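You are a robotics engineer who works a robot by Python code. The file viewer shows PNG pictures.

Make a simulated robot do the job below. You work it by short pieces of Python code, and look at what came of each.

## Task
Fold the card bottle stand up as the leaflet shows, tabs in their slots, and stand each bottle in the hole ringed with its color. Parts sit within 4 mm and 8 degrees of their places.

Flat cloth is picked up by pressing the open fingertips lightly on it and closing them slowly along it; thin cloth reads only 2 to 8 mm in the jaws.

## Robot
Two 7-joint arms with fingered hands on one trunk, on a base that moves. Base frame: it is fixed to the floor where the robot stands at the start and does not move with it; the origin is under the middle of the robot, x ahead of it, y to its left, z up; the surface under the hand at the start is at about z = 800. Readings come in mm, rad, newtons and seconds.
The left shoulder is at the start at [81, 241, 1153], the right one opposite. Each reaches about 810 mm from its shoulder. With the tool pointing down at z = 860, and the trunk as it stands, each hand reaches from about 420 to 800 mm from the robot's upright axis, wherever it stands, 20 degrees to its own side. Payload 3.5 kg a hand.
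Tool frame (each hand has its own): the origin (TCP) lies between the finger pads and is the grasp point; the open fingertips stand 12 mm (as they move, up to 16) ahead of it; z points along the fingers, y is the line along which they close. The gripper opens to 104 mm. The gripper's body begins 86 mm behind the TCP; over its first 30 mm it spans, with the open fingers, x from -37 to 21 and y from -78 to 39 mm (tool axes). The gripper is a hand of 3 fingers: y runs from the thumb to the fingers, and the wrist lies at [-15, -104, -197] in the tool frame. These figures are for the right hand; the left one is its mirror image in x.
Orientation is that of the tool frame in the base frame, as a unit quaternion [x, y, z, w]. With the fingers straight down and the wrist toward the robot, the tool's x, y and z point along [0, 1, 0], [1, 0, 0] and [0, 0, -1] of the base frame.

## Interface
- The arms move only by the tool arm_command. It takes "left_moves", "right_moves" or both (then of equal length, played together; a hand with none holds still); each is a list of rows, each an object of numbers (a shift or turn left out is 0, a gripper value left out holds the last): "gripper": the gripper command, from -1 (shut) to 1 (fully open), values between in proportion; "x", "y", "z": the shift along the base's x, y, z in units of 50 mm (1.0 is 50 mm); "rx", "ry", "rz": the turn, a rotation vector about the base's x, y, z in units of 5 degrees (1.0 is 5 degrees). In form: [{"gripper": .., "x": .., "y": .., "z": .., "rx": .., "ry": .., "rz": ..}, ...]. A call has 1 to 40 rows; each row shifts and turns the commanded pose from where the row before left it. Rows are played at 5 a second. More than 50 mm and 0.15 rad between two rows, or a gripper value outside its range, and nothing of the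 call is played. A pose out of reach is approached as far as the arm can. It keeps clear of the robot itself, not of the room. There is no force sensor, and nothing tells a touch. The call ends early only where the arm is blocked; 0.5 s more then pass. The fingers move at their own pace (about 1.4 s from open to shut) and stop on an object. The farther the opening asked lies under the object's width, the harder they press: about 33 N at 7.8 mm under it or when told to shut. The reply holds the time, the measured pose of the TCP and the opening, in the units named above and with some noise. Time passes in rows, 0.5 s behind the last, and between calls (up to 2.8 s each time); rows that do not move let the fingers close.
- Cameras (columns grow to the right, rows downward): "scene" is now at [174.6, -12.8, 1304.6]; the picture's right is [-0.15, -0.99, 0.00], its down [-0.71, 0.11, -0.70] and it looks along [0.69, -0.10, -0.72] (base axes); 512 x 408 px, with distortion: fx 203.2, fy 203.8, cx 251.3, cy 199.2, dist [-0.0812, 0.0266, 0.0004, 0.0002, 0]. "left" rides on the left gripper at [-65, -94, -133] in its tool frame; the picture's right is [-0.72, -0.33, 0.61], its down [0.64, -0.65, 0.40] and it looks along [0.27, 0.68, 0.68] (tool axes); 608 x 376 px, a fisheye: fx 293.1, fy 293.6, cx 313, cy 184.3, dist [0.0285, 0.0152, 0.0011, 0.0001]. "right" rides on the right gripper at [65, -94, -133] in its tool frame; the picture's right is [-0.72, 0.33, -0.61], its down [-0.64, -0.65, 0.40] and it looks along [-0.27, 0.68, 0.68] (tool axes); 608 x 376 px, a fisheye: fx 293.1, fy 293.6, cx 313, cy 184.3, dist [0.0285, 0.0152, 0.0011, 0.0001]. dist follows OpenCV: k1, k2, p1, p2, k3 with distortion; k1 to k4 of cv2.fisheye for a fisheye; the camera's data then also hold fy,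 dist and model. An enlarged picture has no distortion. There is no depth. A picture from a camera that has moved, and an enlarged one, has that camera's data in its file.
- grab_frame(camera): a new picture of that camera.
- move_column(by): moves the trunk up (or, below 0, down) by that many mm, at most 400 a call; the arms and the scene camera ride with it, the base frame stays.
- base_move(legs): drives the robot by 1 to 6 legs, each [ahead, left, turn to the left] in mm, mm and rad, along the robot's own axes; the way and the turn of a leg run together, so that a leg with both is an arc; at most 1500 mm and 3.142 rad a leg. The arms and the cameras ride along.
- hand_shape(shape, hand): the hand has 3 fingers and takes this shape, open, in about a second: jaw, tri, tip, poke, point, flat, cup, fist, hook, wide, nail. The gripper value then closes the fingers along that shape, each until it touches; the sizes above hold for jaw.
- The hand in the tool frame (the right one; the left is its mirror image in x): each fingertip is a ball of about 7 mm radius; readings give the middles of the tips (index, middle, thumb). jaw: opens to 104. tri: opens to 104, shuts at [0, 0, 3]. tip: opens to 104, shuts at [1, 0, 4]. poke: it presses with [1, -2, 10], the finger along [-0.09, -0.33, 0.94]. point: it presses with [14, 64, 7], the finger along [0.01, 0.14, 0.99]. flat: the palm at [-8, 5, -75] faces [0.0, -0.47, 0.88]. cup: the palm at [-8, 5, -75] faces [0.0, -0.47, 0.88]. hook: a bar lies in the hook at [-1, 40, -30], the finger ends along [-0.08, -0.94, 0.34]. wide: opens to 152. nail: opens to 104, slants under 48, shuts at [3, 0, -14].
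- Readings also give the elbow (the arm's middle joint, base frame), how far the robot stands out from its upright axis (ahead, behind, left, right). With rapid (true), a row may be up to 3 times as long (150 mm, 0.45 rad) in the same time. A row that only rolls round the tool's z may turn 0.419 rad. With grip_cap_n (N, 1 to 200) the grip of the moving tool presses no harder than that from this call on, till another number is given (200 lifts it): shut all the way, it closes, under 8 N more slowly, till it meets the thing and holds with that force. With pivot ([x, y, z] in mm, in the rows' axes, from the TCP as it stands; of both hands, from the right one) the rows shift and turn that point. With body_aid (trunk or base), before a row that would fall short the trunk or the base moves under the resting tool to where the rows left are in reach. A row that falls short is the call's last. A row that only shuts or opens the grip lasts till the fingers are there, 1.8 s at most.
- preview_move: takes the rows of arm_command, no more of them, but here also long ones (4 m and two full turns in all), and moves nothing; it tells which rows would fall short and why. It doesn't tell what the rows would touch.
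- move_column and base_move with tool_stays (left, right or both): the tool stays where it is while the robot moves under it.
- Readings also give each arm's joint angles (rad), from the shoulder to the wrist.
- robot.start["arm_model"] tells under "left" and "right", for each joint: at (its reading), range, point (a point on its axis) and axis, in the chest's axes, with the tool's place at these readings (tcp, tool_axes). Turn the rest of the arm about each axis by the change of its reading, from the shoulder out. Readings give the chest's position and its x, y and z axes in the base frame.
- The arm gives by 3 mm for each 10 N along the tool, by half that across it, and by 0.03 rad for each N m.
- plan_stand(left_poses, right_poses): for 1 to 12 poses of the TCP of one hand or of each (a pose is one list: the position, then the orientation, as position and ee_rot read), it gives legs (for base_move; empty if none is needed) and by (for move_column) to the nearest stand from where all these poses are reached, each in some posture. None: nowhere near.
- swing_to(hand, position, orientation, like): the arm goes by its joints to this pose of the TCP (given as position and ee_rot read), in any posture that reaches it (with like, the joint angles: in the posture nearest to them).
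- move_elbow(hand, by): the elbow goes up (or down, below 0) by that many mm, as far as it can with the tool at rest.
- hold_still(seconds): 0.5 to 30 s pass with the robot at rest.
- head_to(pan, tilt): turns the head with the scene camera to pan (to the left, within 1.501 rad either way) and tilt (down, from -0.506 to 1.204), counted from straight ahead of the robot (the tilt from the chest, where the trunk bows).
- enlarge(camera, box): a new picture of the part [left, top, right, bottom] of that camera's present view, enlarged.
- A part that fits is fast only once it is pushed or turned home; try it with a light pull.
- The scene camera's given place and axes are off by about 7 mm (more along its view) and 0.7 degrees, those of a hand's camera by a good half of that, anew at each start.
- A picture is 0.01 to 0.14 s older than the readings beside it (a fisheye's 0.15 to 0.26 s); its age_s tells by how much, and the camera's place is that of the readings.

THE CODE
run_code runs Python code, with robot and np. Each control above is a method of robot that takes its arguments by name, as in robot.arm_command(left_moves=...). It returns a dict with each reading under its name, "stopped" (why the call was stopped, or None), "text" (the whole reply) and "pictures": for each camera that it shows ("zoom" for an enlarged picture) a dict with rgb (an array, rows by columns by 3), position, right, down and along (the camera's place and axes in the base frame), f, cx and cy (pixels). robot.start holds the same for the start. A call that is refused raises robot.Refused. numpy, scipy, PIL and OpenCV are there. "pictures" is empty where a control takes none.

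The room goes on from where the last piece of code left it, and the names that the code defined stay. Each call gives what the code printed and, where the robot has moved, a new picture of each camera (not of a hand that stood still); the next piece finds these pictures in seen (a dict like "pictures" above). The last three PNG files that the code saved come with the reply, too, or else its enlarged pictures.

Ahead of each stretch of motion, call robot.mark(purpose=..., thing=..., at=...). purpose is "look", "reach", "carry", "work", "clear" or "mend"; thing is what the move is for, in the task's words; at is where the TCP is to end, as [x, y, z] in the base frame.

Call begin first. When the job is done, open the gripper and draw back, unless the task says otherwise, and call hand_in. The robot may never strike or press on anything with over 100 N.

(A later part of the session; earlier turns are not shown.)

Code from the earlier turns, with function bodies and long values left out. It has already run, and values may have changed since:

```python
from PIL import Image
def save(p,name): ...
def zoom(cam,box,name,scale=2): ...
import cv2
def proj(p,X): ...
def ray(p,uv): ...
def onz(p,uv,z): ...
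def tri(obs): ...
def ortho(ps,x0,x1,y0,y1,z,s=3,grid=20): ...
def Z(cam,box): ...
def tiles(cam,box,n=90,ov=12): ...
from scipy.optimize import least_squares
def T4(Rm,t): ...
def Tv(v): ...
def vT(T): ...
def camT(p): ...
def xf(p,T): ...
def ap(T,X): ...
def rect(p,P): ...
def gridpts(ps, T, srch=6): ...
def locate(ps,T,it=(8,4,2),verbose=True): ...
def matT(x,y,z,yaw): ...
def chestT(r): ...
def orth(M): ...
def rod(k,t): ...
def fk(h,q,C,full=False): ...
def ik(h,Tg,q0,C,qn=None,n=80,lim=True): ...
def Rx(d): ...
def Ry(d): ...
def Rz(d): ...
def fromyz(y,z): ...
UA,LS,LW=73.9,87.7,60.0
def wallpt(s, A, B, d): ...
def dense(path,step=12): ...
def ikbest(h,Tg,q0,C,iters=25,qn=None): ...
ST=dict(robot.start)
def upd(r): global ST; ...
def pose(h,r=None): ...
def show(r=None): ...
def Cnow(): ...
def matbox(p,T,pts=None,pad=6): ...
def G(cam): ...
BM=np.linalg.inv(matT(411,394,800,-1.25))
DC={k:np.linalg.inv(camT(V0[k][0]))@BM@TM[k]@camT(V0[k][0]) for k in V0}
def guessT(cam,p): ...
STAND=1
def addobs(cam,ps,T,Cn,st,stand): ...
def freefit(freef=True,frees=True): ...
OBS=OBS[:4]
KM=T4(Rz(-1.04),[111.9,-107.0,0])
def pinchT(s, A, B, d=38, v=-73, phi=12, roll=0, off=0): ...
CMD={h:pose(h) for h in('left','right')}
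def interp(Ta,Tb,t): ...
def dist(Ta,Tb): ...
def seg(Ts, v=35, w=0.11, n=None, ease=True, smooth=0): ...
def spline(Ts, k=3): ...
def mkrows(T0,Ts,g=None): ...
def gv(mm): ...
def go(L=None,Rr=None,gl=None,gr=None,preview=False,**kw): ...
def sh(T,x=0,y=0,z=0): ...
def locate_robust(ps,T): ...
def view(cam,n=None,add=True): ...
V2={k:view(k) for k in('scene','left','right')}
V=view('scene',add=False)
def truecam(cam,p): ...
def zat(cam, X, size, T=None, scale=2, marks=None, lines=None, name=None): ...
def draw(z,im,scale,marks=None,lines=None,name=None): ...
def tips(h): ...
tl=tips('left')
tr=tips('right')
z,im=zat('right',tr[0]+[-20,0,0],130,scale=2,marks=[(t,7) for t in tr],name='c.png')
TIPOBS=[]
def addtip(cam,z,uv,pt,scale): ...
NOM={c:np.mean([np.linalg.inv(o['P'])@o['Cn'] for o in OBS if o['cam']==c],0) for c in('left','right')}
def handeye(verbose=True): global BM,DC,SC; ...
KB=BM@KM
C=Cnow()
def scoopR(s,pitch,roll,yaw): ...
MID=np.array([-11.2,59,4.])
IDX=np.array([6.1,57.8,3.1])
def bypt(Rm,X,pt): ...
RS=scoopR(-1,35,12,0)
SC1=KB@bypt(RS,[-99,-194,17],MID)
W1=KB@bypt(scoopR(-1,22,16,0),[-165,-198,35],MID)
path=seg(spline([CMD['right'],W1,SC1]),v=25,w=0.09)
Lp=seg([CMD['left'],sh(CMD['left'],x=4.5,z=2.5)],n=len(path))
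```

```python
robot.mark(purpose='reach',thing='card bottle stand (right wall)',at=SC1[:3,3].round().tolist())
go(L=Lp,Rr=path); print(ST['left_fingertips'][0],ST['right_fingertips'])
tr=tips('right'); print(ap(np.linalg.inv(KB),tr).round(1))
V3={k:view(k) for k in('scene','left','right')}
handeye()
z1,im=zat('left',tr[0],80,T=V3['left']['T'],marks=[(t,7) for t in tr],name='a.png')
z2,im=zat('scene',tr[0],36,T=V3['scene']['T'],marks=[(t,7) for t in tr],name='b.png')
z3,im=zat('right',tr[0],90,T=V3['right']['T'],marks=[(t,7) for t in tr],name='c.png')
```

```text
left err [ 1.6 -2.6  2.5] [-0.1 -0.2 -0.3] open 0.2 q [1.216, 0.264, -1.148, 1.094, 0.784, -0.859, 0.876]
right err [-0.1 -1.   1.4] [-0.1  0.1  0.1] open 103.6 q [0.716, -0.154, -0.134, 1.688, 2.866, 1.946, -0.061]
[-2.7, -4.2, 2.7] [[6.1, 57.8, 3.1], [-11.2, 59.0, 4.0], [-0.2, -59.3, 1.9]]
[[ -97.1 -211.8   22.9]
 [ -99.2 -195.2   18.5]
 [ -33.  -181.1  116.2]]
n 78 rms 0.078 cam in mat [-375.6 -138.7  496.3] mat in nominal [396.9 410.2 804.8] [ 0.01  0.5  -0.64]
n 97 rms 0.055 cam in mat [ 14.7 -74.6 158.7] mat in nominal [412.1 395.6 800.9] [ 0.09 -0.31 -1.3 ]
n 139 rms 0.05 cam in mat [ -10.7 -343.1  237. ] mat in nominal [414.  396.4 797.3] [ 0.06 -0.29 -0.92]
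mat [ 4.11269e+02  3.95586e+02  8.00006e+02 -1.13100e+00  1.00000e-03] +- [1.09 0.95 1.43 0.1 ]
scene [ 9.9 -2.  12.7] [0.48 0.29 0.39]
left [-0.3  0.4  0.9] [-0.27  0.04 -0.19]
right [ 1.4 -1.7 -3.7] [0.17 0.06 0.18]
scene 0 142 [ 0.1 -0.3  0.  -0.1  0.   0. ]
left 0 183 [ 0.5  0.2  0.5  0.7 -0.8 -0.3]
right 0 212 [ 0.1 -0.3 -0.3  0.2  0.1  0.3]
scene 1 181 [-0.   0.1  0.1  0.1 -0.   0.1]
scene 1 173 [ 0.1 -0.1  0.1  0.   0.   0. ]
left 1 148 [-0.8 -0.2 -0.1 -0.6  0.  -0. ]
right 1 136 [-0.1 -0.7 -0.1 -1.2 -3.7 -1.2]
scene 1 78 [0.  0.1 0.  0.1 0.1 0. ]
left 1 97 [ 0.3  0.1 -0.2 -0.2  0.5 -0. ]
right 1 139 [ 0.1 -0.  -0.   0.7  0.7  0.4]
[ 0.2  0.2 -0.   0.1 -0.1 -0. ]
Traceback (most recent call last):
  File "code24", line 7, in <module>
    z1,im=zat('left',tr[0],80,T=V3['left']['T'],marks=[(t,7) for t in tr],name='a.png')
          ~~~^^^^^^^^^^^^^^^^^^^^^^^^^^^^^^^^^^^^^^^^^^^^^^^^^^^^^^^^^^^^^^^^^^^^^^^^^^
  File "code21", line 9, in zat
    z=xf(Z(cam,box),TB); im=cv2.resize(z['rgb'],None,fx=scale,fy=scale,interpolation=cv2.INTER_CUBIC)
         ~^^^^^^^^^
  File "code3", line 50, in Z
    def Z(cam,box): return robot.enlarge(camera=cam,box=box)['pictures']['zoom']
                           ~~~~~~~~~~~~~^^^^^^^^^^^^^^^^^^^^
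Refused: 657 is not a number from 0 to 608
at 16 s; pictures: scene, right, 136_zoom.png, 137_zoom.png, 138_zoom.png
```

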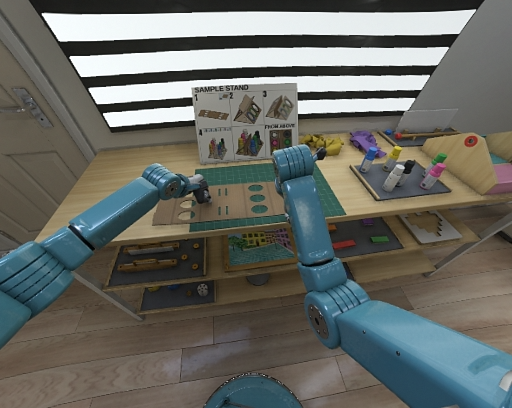

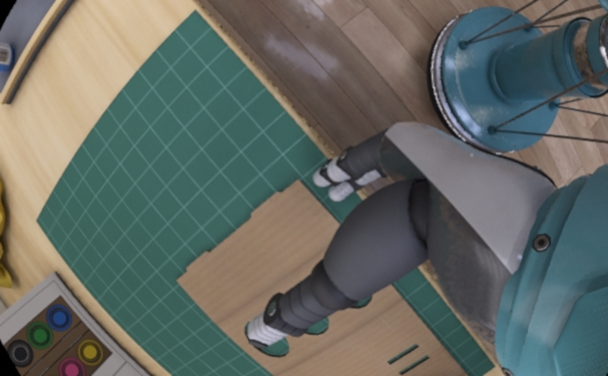

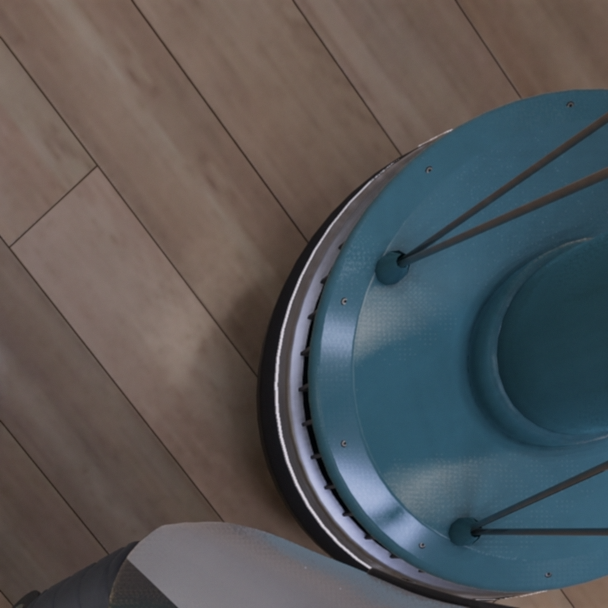

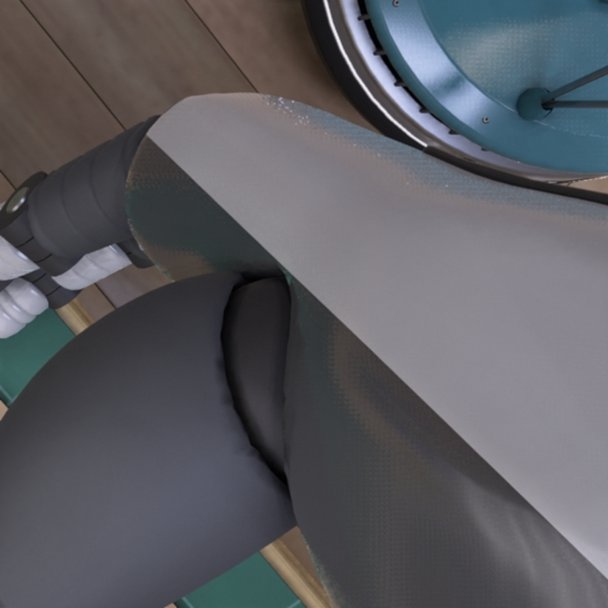

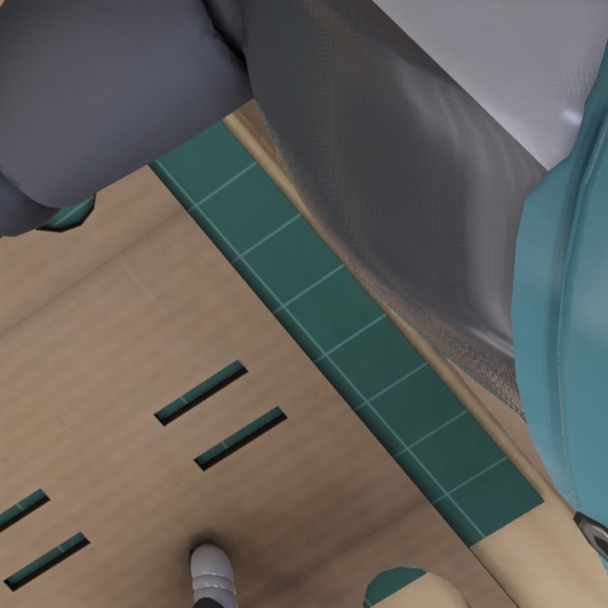

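```python
KB=BM@KM; KI=np.linalg.inv(KB)
def ktips(h): return ap(np.linalg.inv(KB),tips(h))
def ksh(T,v=0,u=0,z=0): return sh(T,*(KB[:3,:3]@[v,u,z]))
k=ktips('right')[1]; print(k)
T=ksh(CMD['right'],v=-93-k[0],z=10.5-k[2])
go(Rr=seg([CMD['right'],T],n=3)); print(ST['right_fingertips'],ktips('right')[:2].round(1))
for i in range(4):
    if np.abs(np.array(ST['right_fingertips'][1])-MID).max()>0.15 or np.abs(np.array(ST['right_fingertips'][0])-IDX).max()>0.15: break
    go(Rr=[ksh(CMD['right'],z=-1.2)]); print(ST['right_fingertips'],ktips('right')[:2].round(1))
tr=tips('right')
z3,im=zat('right',tr[1],70,marks=[(t,7) for t in tr],name='c.png')
```

```text
[ -99.71672107 -194.97121064   19.08510185]
right err [-0.6 -1.6  0.4] [-0.1  0.1  0.2] open 103.6 q [0.716, -0.154, -0.129, 1.649, 2.868, 1.908, -0.056]
[[6.1, 57.8, 3.1], [-11.2, 59.0, 4.0], [-0.2, -59.3, 1.9]] [[ -91.4 -212.3   13.9]
 [ -93.5 -195.6    9.5]]
right err [-1.9 -0.9  1.6] [-0.1  0.1  0.2] open 103.4 q [0.716, -0.155, -0.131, 1.644, 2.866, 1.904, -0.054]
[[6.1, 57.8, 3.1], [-11.2, 59.0, 4.0], [-0.2, -59.3, 1.9]] [[ -92.7 -211.6   13.9]
 [ -94.8 -195.     9.5]]
right err [-2.3 -1.2  2.3] [-0.2  0.2  0. ] open 103.4 q [0.714, -0.155, -0.131, 1.644, 2.866, 1.902, -0.054]
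[[6.1, 57.8, 3.1], [-11.7, 57.7, 4.0], [-0.2, -59.3, 1.9]] [[ -93.2 -211.9   13.5]
 [ -94.6 -194.5   10. ]]
at 18 s; pictures: scene, right, c.png
```

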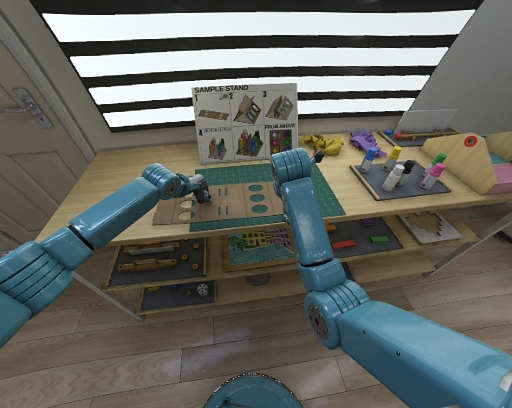

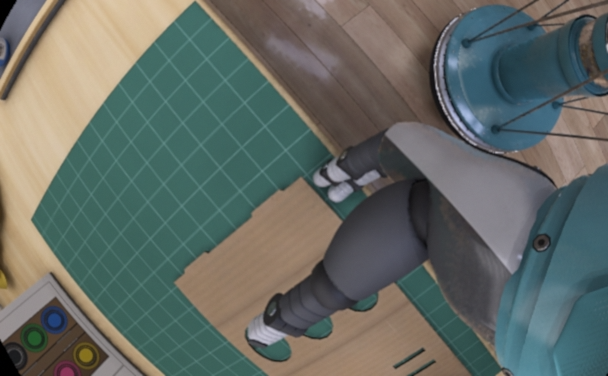

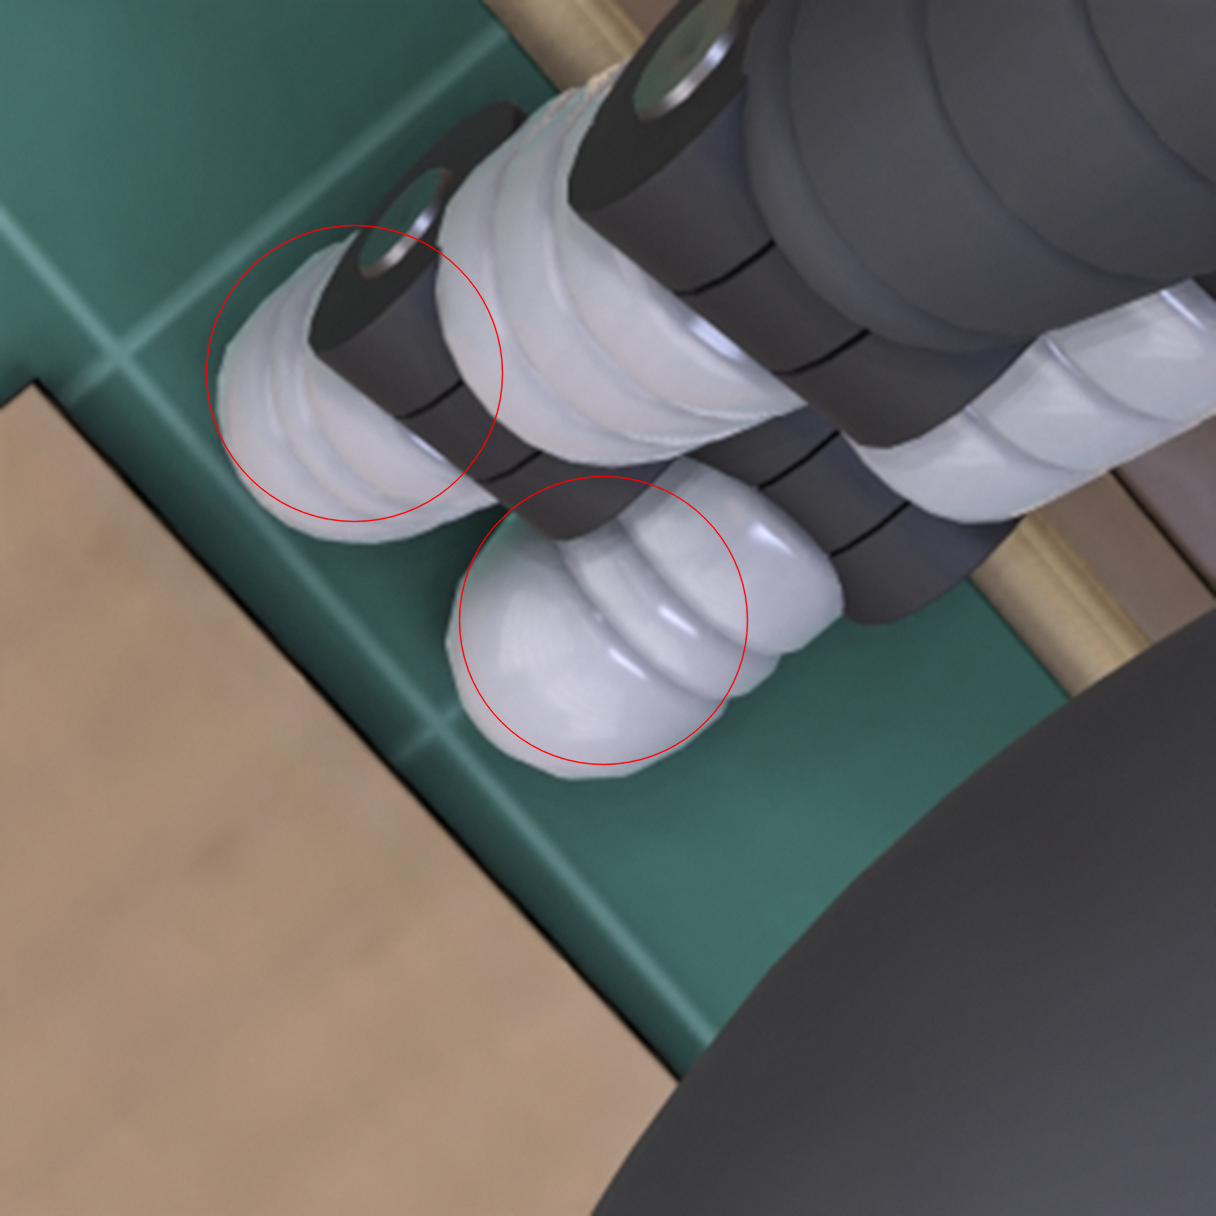

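```python
T0=CMD['right']; T1=ksh(T0,v=3,z=1.2); T2=ksh(T0,v=14,z=1.2)
robot.mark(purpose='work',thing='card bottle stand (nail under right wall)',at=T2[:3,3].round().tolist())
go(Rr=[T1]+seg([T1,T2],n=4)); print(ST['right_fingertips'],ktips('right')[:2].round(1))
tr=tips('right')
z3,im=zat('right',tr[1],70,marks=[(t,7) for t in tr],name='c.png')
def cardlines(AR=0,BR=0,AL=0,BL=0,t=1.4):
    # outline of the card's inner (top) face, card frame
    Ls=[]; W=82.4
    Ls.append([[-W,-UA,1.4+t],[-W,UA,1.4+t],[W,UA,1.4+t],[W,-UA,1.4+t],[-W,-UA,1.4+t]])
    for s,A,B in((-1,AR,BR),(1,AL,BL)):
        n1=Rx(s*A)@[0,0,t]; n2=Rx(s*(A+B))@[0,0,t]
        a=np.array([0,s*UA,1.4]); b=wallpt(s,A,B,0); P=lambda d,v: wallpt(s,A,B,d)+n2+[v,0,0]
        Ls.append([a+n1+[-W,0,0],b+n1+[-W,0,0],b+n1+[W,0,0],a+n1+[W,0,0]])
        Ls.append([P(0,-W),P(60,-79),P(60,-60.5),P(62.8,-59),P(62.8,-29),P(60,-27.5),P(60,27.5),P(62.8,29),P(62.8,59),P(60,60.5),P(60,79),P(0,W)])
        for v in(-44,44): Ls.append([[v+i*18.35,s*12+j*3.3,2.8] for i,j in((-1,-1),(-1,1),(1,1),(1,-1),(-1,-1))])
    return [ap(KB,np.array(l,float)) for l in Ls]
z3,im=zat('right',ap(KB,[-20,-150,0]),250,lines=cardlines(),name='b.png')
z3,im=zat('left',ap(KB,[-20,-170,0]),200,lines=cardlines(),name='a.png')
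```

```text
right err [-3.1  0.2  2. ] [-0.1  0.5  0.2] open 104.0 q [0.761, -0.159, -0.115, 1.571, 2.871, 1.881, -0.054]
[[6.1, 57.8, 3.1], [-10.5, 60.4, 3.7], [-0.2, -59.3, 1.9]] [[ -80.3 -210.6   14.5]
 [ -83.4 -194.9    9.3]]
at 20 s; pictures: scene, right, c.png, b.png, a.png
```

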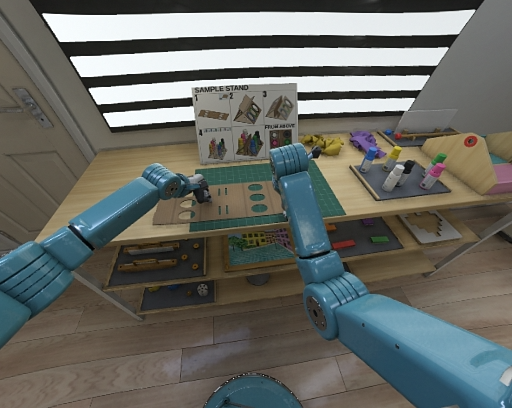

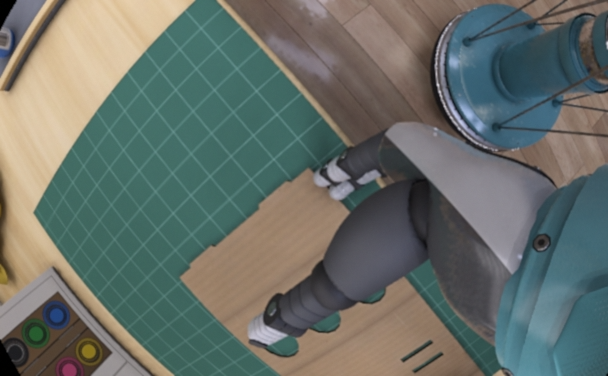

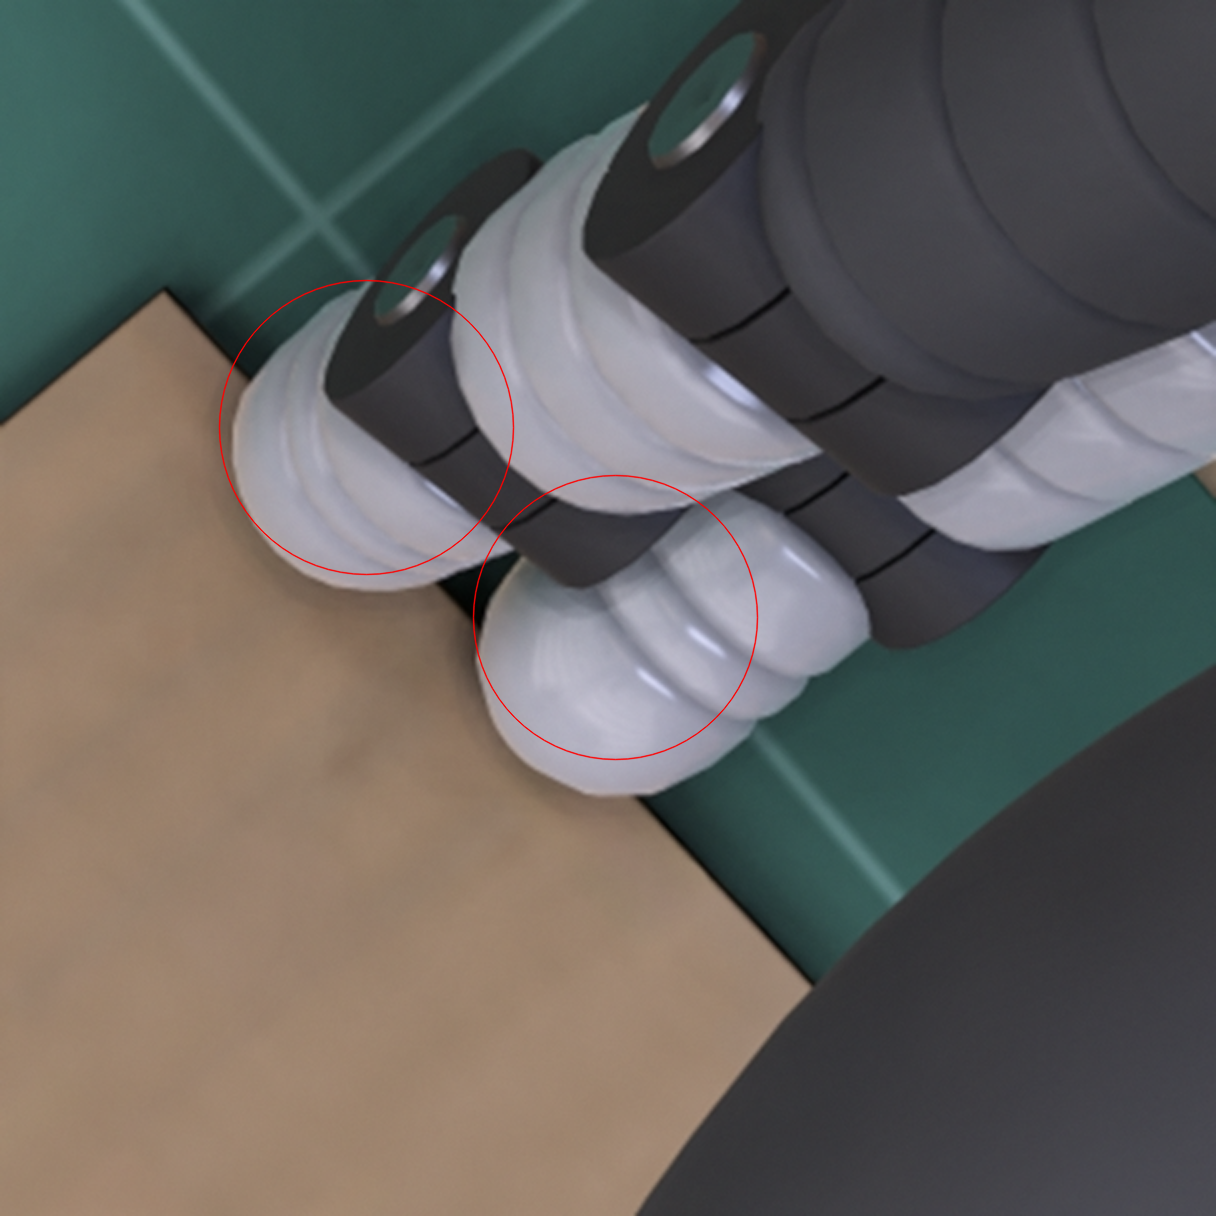

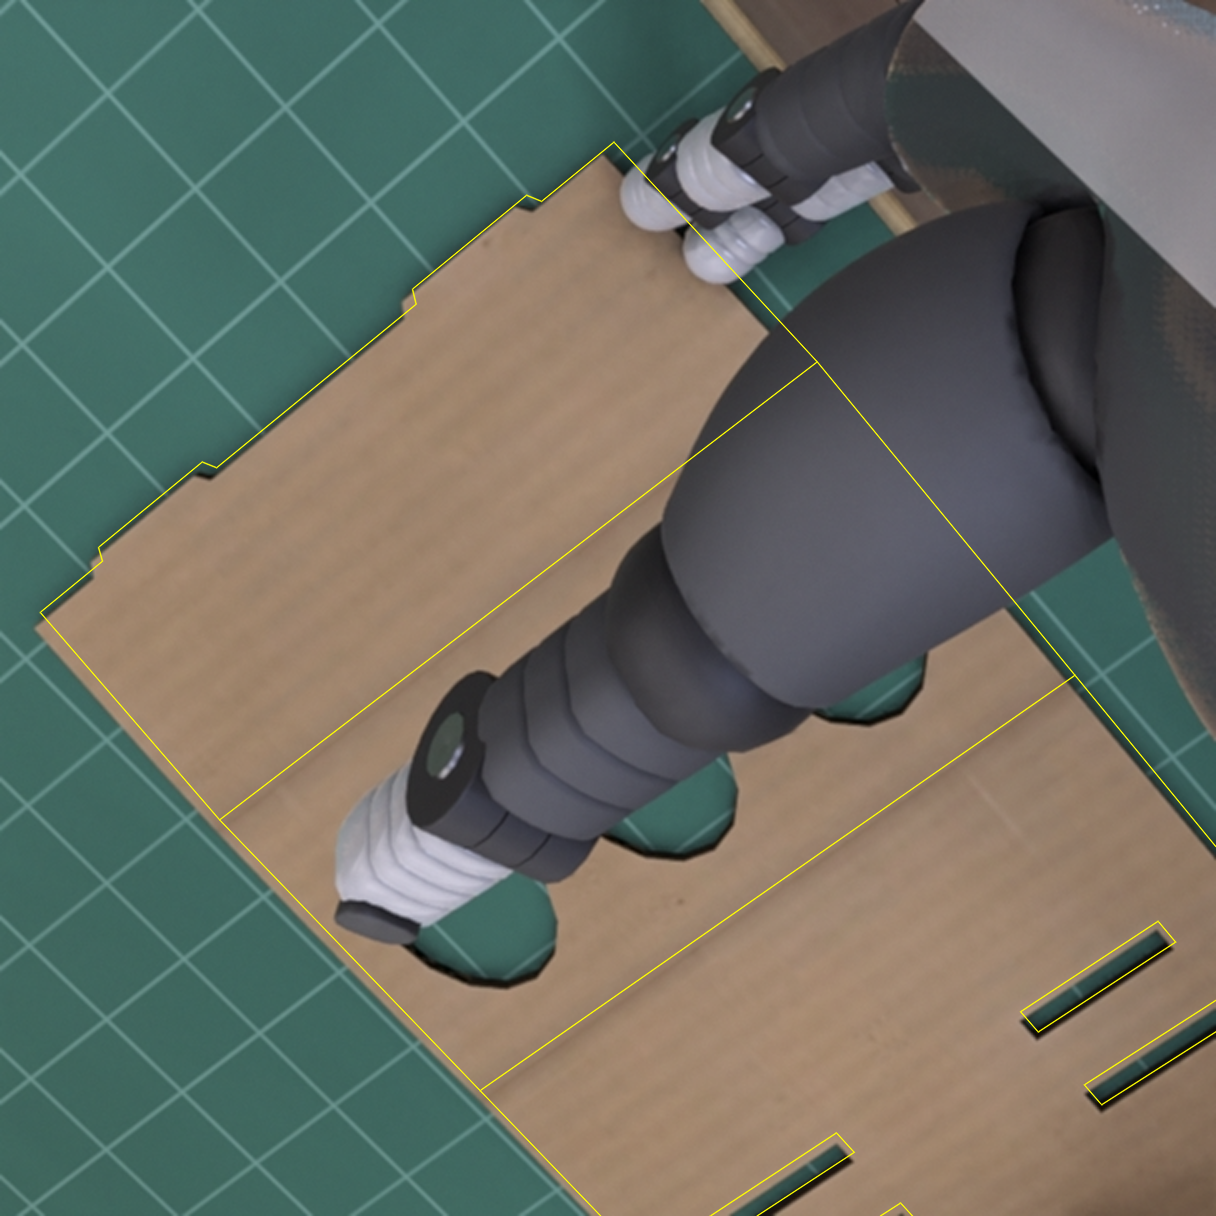

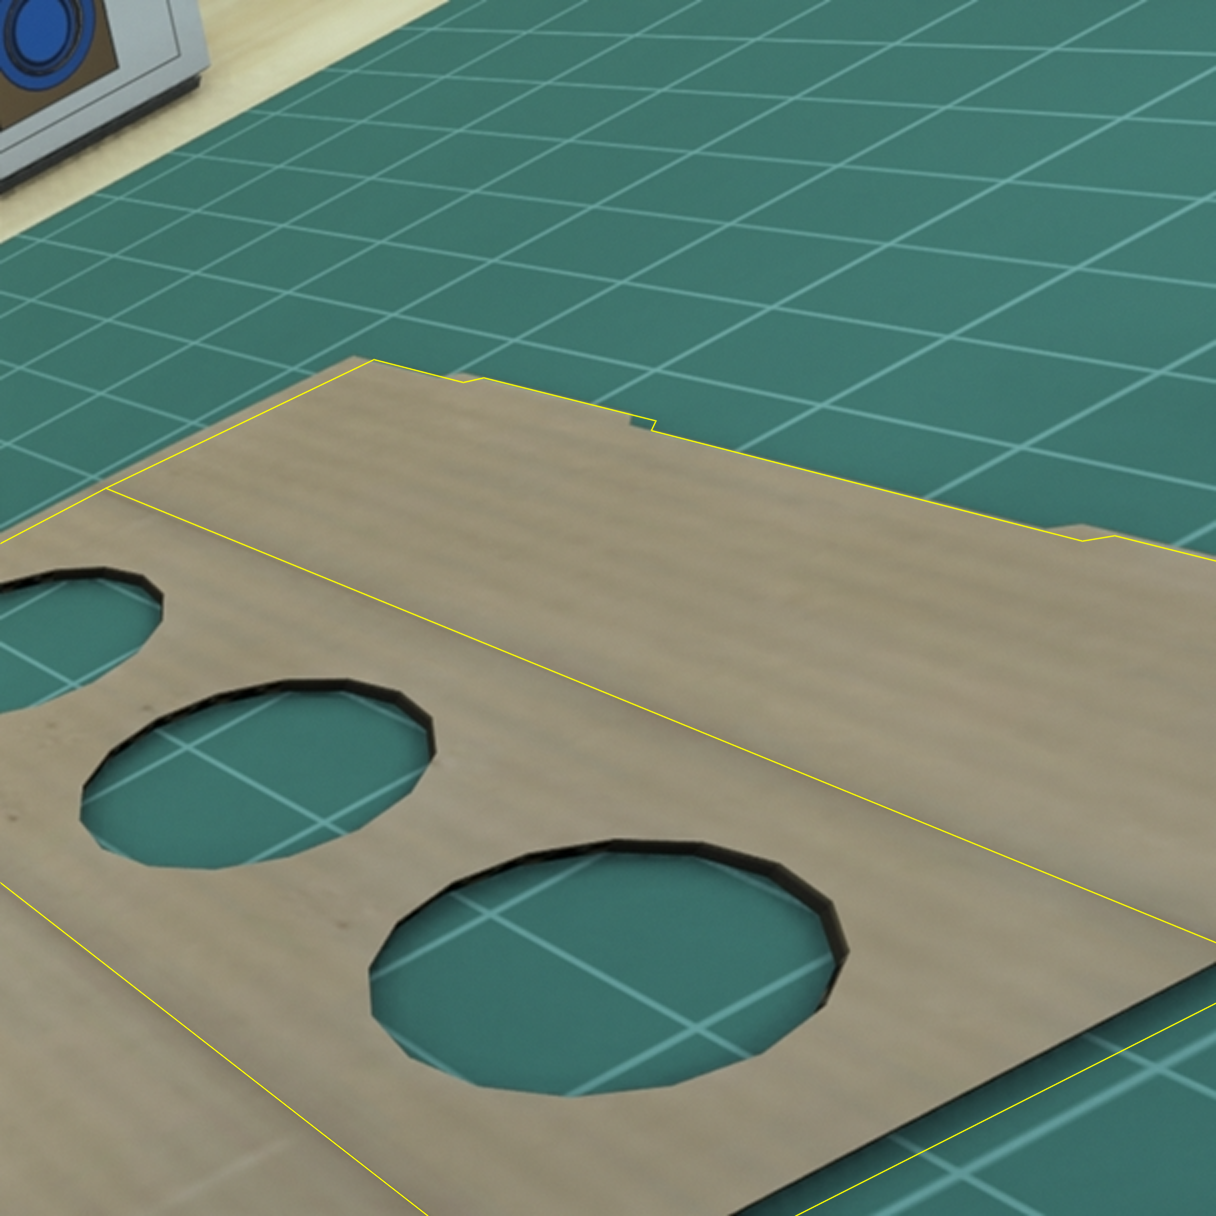

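```python
T0=CMD['right']; T2=ksh(T0,v=1.0,z=12,u=0.5)
robot.mark(purpose='work',thing='card bottle stand (lift right side)',at=T2[:3,3].round().tolist())
go(Rr=seg([T0,T2],n=5)); print(ST['right_fingertips'],ktips('right')[:2].round(1))
tr=tips('right')
z3,im=zat('right',tr[1],70,marks=[(t,7) for t in tr],name='c.png')
z3,im=zat('left',ap(KB,[-20,-170,0]),200,lines=cardlines(),name='a.png')
```

```text
right err [ 0.4 -0.9  1. ] [-0.1  0.1  0.2] open 104.0 q [0.778, -0.162, -0.112, 1.58, 2.866, 1.897, -0.061]
[[6.1, 57.8, 3.1], [-10.9, 58.5, 4.3], [-0.2, -59.3, 1.9]] [[ -75.4 -211.1   25.3]
 [ -76.9 -194.6   21.1]]
at 21 s; pictures: scene, right, c.png, a.png
```

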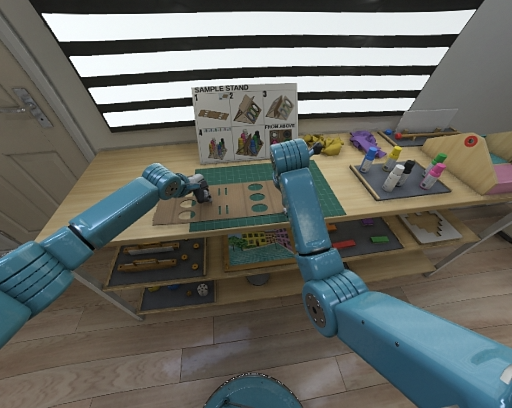

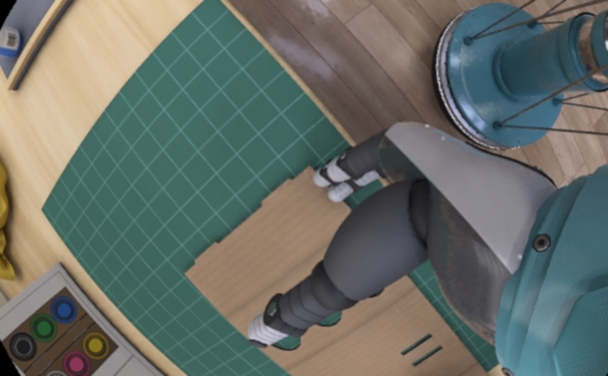

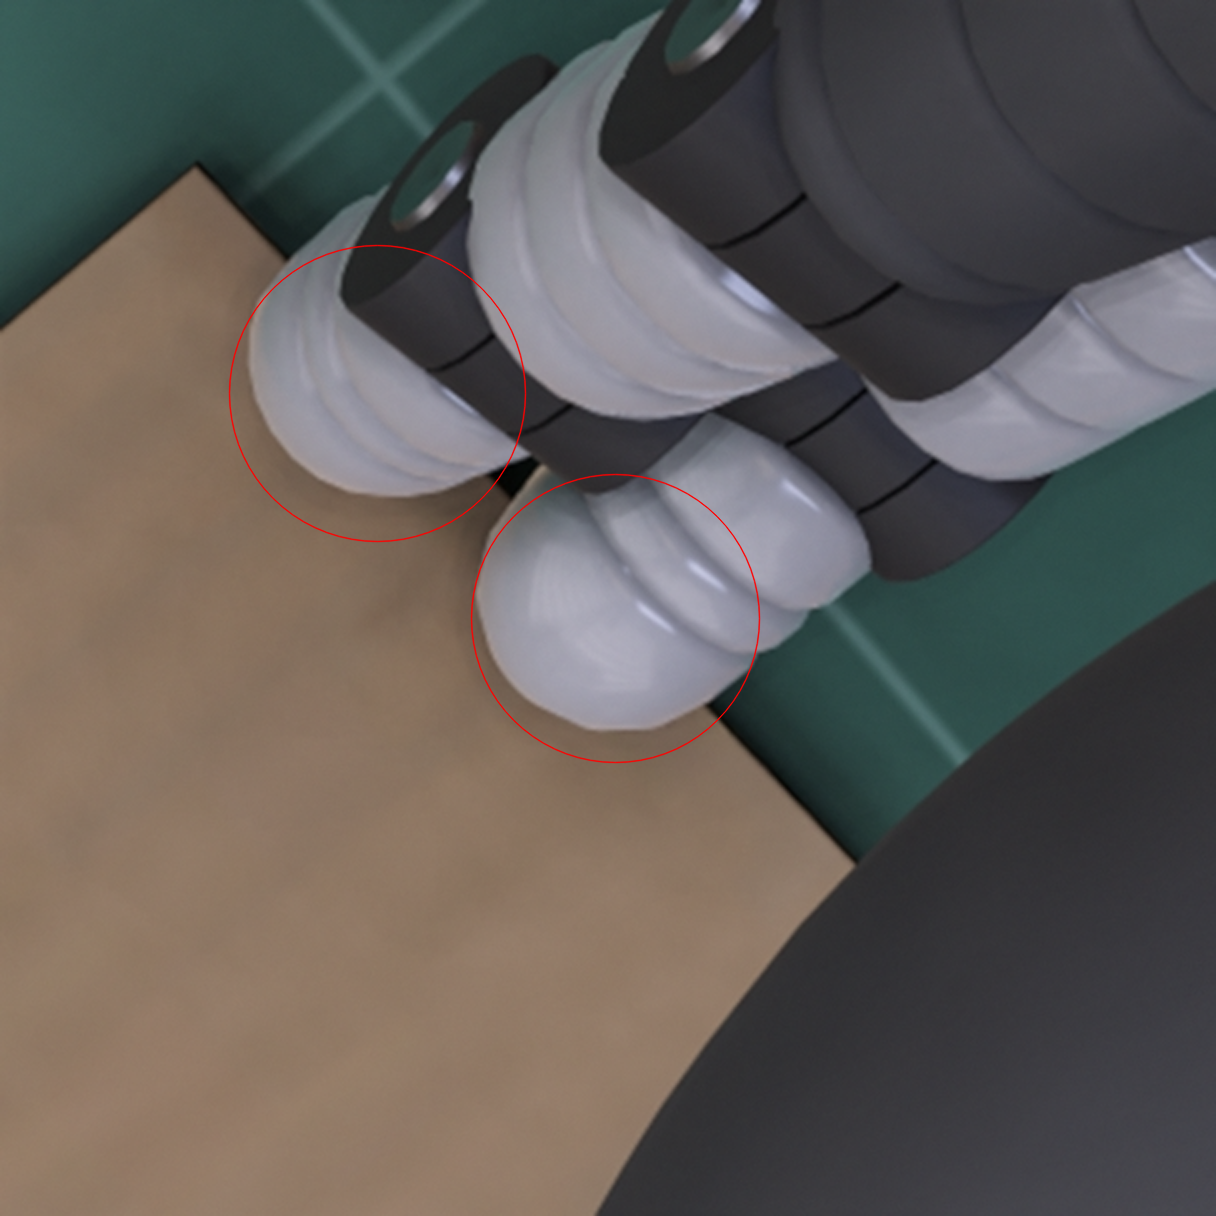

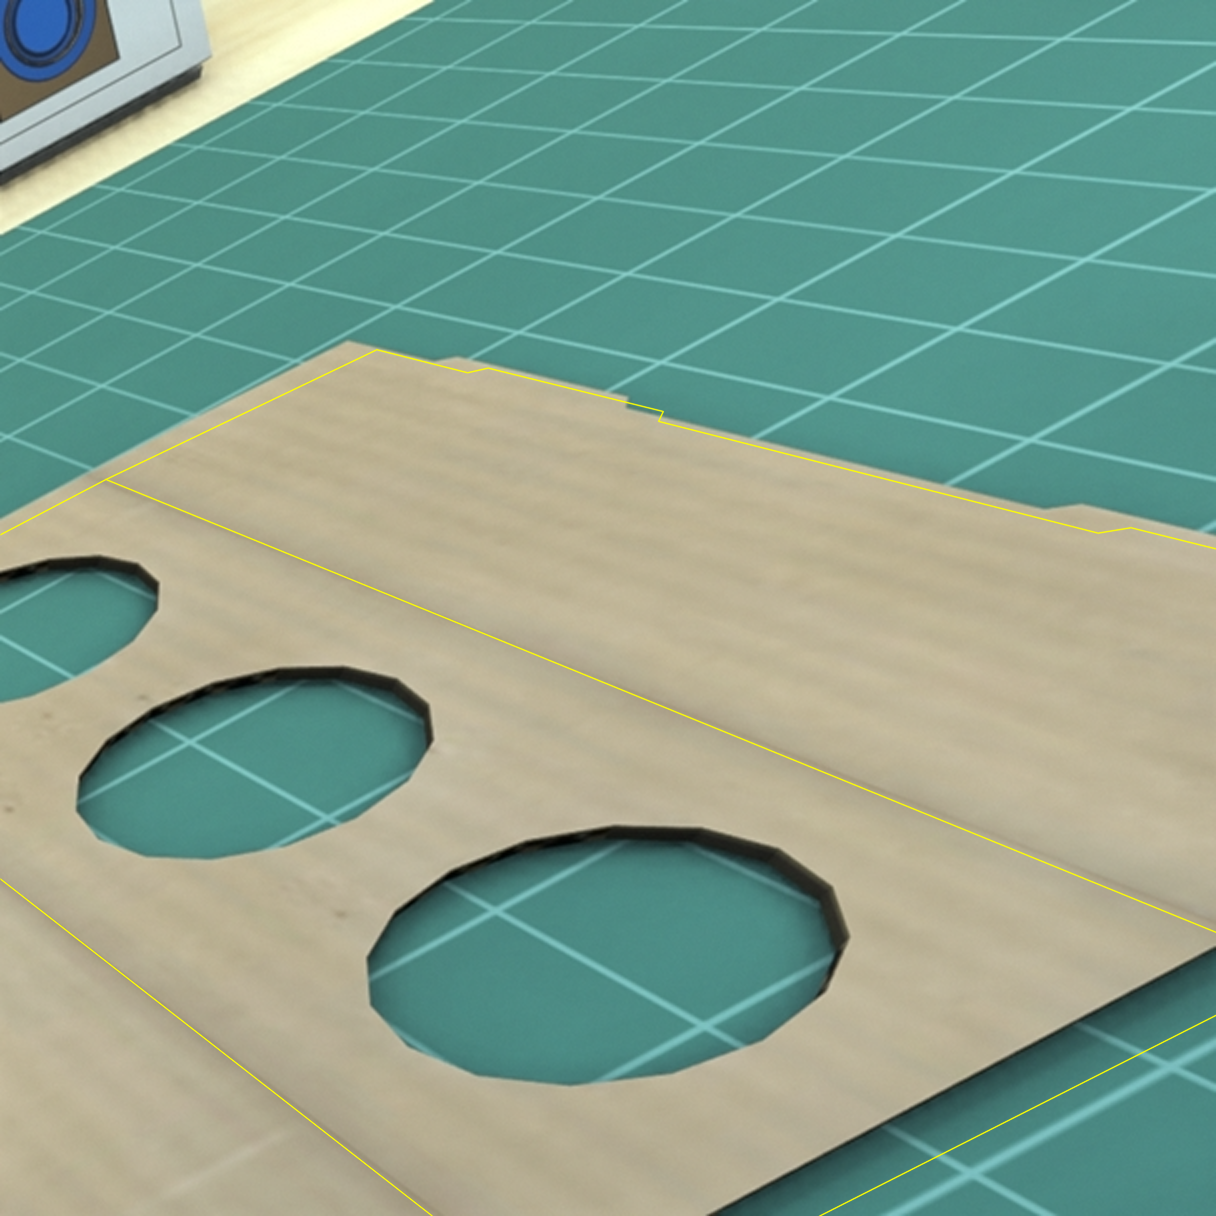

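```python
W=82.4; TH=2.8; HZ=1.4
def panels(P):
    # returns list of (T panel->mat, outline polygons, rect bounds); panel coords (v, d, n), d outward from its crease
    K=T4(Rz(P['yaw']),[P['x'],P['y'],0]); out=[]
    sl=[[[v+i*18.35,s*12+j*3.3] for i,j in((-1,-1),(-1,1),(1,1),(1,-1),(-1,-1))] for s in(-1,1) for v in(-44,44)]
    out.append(('base',K@T4(np.eye(3),[0,0,HZ]),[[[-W,-UA+3],[-W,UA-3]],[[W,-UA+3],[W,UA-3]]]+sl,(-UA,UA)))
    for s,A,B in((-1,P['AR'],P['BR']),(1,P['AL'],P['BL'])):
        F=np.diag([1.,s,1.]); th=np.linspace(0,2*np.pi,17)
        T1=K@T4(Rx(s*A)@F,[0,s*UA,HZ]); T2=K@T4(Rx(s*(A+B))@F,wallpt(s,A,B,0))
        holes=[np.stack([v+18.5*np.sin(th),44+27.5*np.cos(th)],1).tolist() for v in(-51,0,51)]
        out.append(('slope%d'%s,T1,[[[-W,3],[-W,LS-3]],[[W,3],[W,LS-3]]]+holes,(0,LS)))
        out.append(('wall%d'%s,T2,[[[-W+.2,3],[-79,60],[-60.5,60],[-59,62.8],[-29,62.8],[-27.5,60],[27.5,60],[29,62.8],[59,62.8],[60.5,60],[79,60],[W-.2,3]]],(0,60)))
    return out
def samples(polys,step=4):
    S=[]
    for pl in polys:
        pl=np.array(pl,float)
        for a,b in zip(pl[:-1],pl[1:]):
            L=np.linalg.norm(b-a)
            if L<4: continue
            n=max(1,int(L/step))
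            for t in (np.arange(n)+.5)/n: S.append(np.r_[a+(b-a)*t,(b-a)/L])
    return np.array(S)
def hidden(pn,k,X,o):
    h=np.zeros(len(X),bool)
    for j,(nm,T,pl,(d0,d1)) in enumerate(pn):
        if j==k: continue
        Ti=np.linalg.inv(T); a=ap(Ti,X); b=ap(Ti,o); t=a[:,2]/(a[:,2]-b[2]+1e-12); c=a+(b-a)*t[:,None]
        h|=(t>0.002)&(t<1)&(np.abs(c[:,0])<W+1.5)&(c[:,1]>d0-2)&(c[:,1]<d1+2)
    return h
def fitcard(pics,P,free,srch=(5,2.5,1.2),use=None,verbose=True,minc=14):
    P=dict(P); pn0=panels(P); SS=[samples(p[2]) for p in pn0]
    for sr in srch:
        pn=panels(P); M=[]
        for p in pics:
            o=p['position']; im=cv2.GaussianBlur(p['rgb'].astype(np.float32),(0,0),0.8); h,w=im.shape[:2]
            for k,(nm,T,pl,_) in enumerate(pn):
                if use and nm not in use: continue
                oc=ap(np.linalg.inv(T),o); side=np.sign(oc[2]); S=SS[k]; loc=np.c_[S[:,:2],np.full(len(S),side*TH/2)]
                X=ap(T,loc); tg=np.c_[S[:,2:],np.zeros(len(S))]@T[:3,:3].T; dd=X-o; z=dd@p['along']
                if np.all(z<10): continue
                uv=proj(p,X); t2=proj(p,X+tg*0.5)-uv; t2/=np.linalg.norm(t2,axis=1)[:,None]+1e-9; n2=np.c_[-t2[:,1],t2[:,0]]
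                px=p['f']/np.maximum(z,10); ok=(z>10)&(uv[:,0]>8)&(uv[:,0]<w-8)&(uv[:,1]>8)&(uv[:,1]<h-8)&~hidden(pn,k,X,o)&(np.abs(oc[2])/np.linalg.norm(dd,axis=1)>0.08)
                if not ok.any(): continue
                # inward direction (toward card material)
                inw=np.c_[-S[:,3],S[:,2],np.zeros(len(S))]; q=S[:,:2]+inw[:,:2]*1.0
                mat=(np.abs(q[:,0])<W)
                if nm.startswith('wall'): mat=(np.abs(q[:,0])<W-3.4*q[:,1]/60)&(q[:,1]<np.where((np.abs(q[:,0])>28)&(np.abs(q[:,0])<60),62.8,60))
                if nm=='base': mat&=~((np.abs(np.abs(q[:,0])-44)<18.35)&(np.abs(np.abs(q[:,1])-12)<3.3))
                if nm.startswith('slope'): mat&=~(np.min([((q[:,0]-v)/18.1)**2+((q[:,1]-44)/27)**2 for v in(-51,0,51)],0)<1)
                inw*=np.where(mat,1,-1)[:,None]; sg=np.sign(((proj(p,X+inw@T[:3,:3].T*0.5)-uv)*n2).sum(1)); n2*=-sg[:,None]
                for i in np.where(ok)[0]:
                    r_=max(3,sr*px[i]); ts=np.arange(-r_-3,r_+3.01,0.5); pts=(uv[i]+ts[:,None]*n2[i]).astype(np.float32)
                    if pts.min()<0 or pts[:,0].max()>w-1 or pts[:,1].max()>h-1: continue
                    pr=cv2.remap(im,pts[None,:,0],pts[None,:,1],cv2.INTER_LINEAR)[0]
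                    g=np.linalg.norm(pr[4:]-pr[:-4],axis=1); inn=pr[np.maximum(np.arange(len(g))-2,0)]
                    brown=(inn[:,0]>inn[:,1]*1.02)&(inn[:,1]>inn[:,2]*1.05)&(inn[:,0]>40)
                    g2=g*brown; j=int(g2.argmax())
                    if g2[j]<minc or j<2 or j>len(g)-3 or g[j-1]>g[j] or g[j+1]>g[j]: continue
                    M.append((p,k,loc[i],uv[i]+ts[j+2]*n2[i],n2[i],px[i]))
        grp={}
        for m in M: grp.setdefault((id(m[0]),m[1]),[]).append(m)
        grp=[(g[0][0],g[0][1],np.array([m[2] for m in g]),np.array([m[3] for m in g]),np.array([m[4] for m in g]),np.array([m[5] for m in g])) for g in grp.values()]
        x0=np.array([P[k] for k in free],float)
        def f(x):
            Q=dict(P);Q.update(zip(free,x)); pn=panels(Q)
            return np.concatenate([((proj(p,ap(pn[k][1],loc))-uv)*n).sum(1)/px for p,k,loc,uv,n,px in grp]+[(x-x0)*0.02])
        s=least_squares(f,x0,loss='cauchy',f_scale=max(0.3,sr/4)); P.update(zip(free,s.x))
    if verbose:
        cnt={}
        for p,k,loc,*_ in grp: cnt[pn[k][0]]=cnt.get(pn[k][0],0)+len(loc)
        print({k:round(float(P[k]),2) for k in P},'med',np.median(np.abs(s.fun)).round(2),cnt)
    return P
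def outline(P,o):
    Ls=[]
    for nm,T,pl,(d0,d1) in panels(P):
        side=np.sign(ap(np.linalg.inv(T),o)[2])
        for q in pl+[[[-W,d0],[W,d0]]]: Ls.append(ap(T,np.c_[np.array(q,float),np.full(len(q),side*TH/2)]))
    return Ls
def inmat(v): return [xf(p,v['T']) for p in v['ps']]
def setK(P):
    global KM,KB,KI,PC
    PC=dict(P); KM=T4(Rz(P['yaw']),[P['x'],P['y'],0]); KB=BM@KM; KI=np.linalg.inv(KB)
V={k:view(k,add=False) for k in('scene','left','right')}
P=dict(x=111.9,y=-107,yaw=-1.04,AR=0,BR=0,AL=0,BL=0)
print('start');fitcard(inmat(V2['scene'])+inmat(V2['left'])+inmat(V2['right']),P,['x','y','yaw','AR','BR'])
P=fitcard(sum([inmat(V[k]) for k in V],[]),dict(P,yaw=0,x=113),['x','y','yaw','AR','BR']); setK(P)
Image.fromarray(np.vstack([ortho(inmat(V[k]),-30,220,-350,130,2.8,s=2,grid=25) for k in V])).save('o.png')
```

```text
n 89 rms 0.068 cam in mat [-375.4 -138.6  496.5] mat in nominal [396.9 410.1 804.8] [ 0.01  0.48 -0.62]
n 98 rms 0.065 cam in mat [ 15.1 -74.9 160.4] mat in nominal [411.6 394.4 799.8] [ 0.   -0.21 -1.3 ]
n 137 rms 0.044 cam in mat [  10.3 -341.8  236.6] mat in nominal [413.  395.3 797.8] [ 0.01 -0.23 -0.96]
start
{'x': 112.0, 'y': -106.81, 'yaw': -1.15, 'AR': -0.03, 'BR': 0.24, 'AL': 0.0, 'BL': 0.0} med 0.06 {'base': 491, 'slope-1': 588, 'wall-1': 271, 'slope1': 222}
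{'x': 115.26, 'y': -106.68, 'yaw': -0.32, 'AR': 0.41, 'BR': 0.28, 'AL': 0.0, 'BL': 0.0} med 0.08 {'base': 570, 'slope-1': 452, 'wall-1': 139, 'slope1': 191}
at 21 s; pictures: o.png
```

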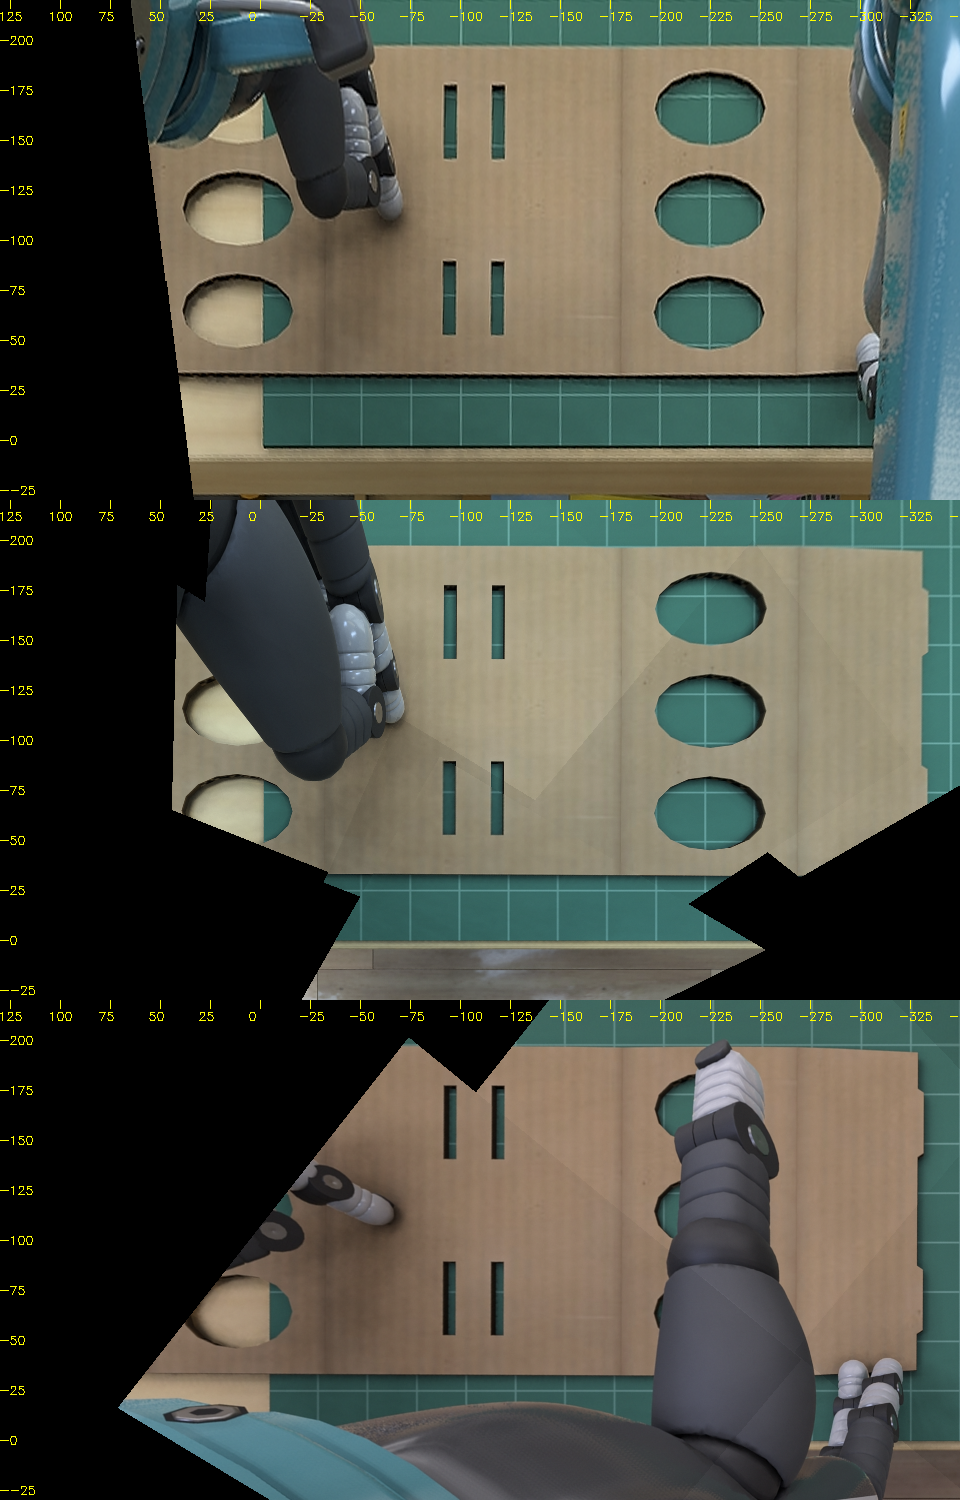

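```python
k=ktips('right')[1]; print(k, ktips('left')[0])
T0=CMD['right']
Ta=ksh(T0,v=-92-k[0],u=(-214.5-k[1])*0.6,z=-3); Tb=ksh(T0,v=-91-k[0],u=-214.5-k[1],z=-12.3); Tc=ksh(Tb,v=12)
robot.mark(purpose='mend',thing='card bottle stand (nail under right wall)',at=Tc[:3,3].round().tolist())
path=seg([T0,Ta,Tb],n=4)+seg([Tb,Tc],n=4)
go(L=seg([CMD['left'],ksh(CMD['left'],v=-3,z=-1.5)],n=3)+[ksh(CMD['left'],v=-3,z=-1.5)]*(len(path)-3),Rr=path); print(ST['right_fingertips'],ktips('right')[:2].round(1))
tr=tips('right')
z3,im=zat('right',tr[1],70,marks=[(t,7) for t in tr],name='c.png')
V={k:view(k,add=False) for k in('left','right')}
P=fitcard(sum([inmat(V[k]) for k in V],[]),PC,['x','y','yaw','AR','BR']); setK(P); print(ktips('right')[:2].round(1))
```

```text
[ -82.7359751  -193.95036736   21.14688264] [-4.06392257 40.80311292 14.01365584]
left err [ 0.9 -1.3  5.6] [-0.3 -0.5 -0.2] open 0.2 q [1.211, 0.271, -1.147, 1.112, 0.773, -0.86, 0.89]
right err [-2.8 -0.6  0.9] [-0.2  0.7 -0.1] open 103.7 q [0.764, -0.148, -0.058, 1.574, 2.862, 1.874, -0.113]
[[6.1, 57.8, 3.1], [-10.9, 58.5, 4.3], [-0.2, -59.3, 1.9]] [[ -81.5 -230.6   13.3]
 [ -82.8 -214.1    9.1]]
n 100 rms 0.049 cam in mat [ 12.4 -74.6 160.6] mat in nominal [409.8 395.  799.3] [ 0.11 -0.2  -1.19]
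n 135 rms 0.063 cam in mat [  12.7 -362.6  227.6] mat in nominal [414.3 396.6 797.1] [ 0.13 -0.19 -0.95]
{'x': 115.33, 'y': -106.7, 'yaw': -0.24, 'AR': -0.15, 'BR': 0.45, 'AL': 0.0, 'BL': 0.0} med 0.12 {'base': 321, 'slope1': 56, 'slope-1': 233, 'wall-1': 109}
[[ -81.9 -230.5   13.3]
 [ -83.2 -214.     9.1]]
at 23 s; pictures: scene, right, c.png
```

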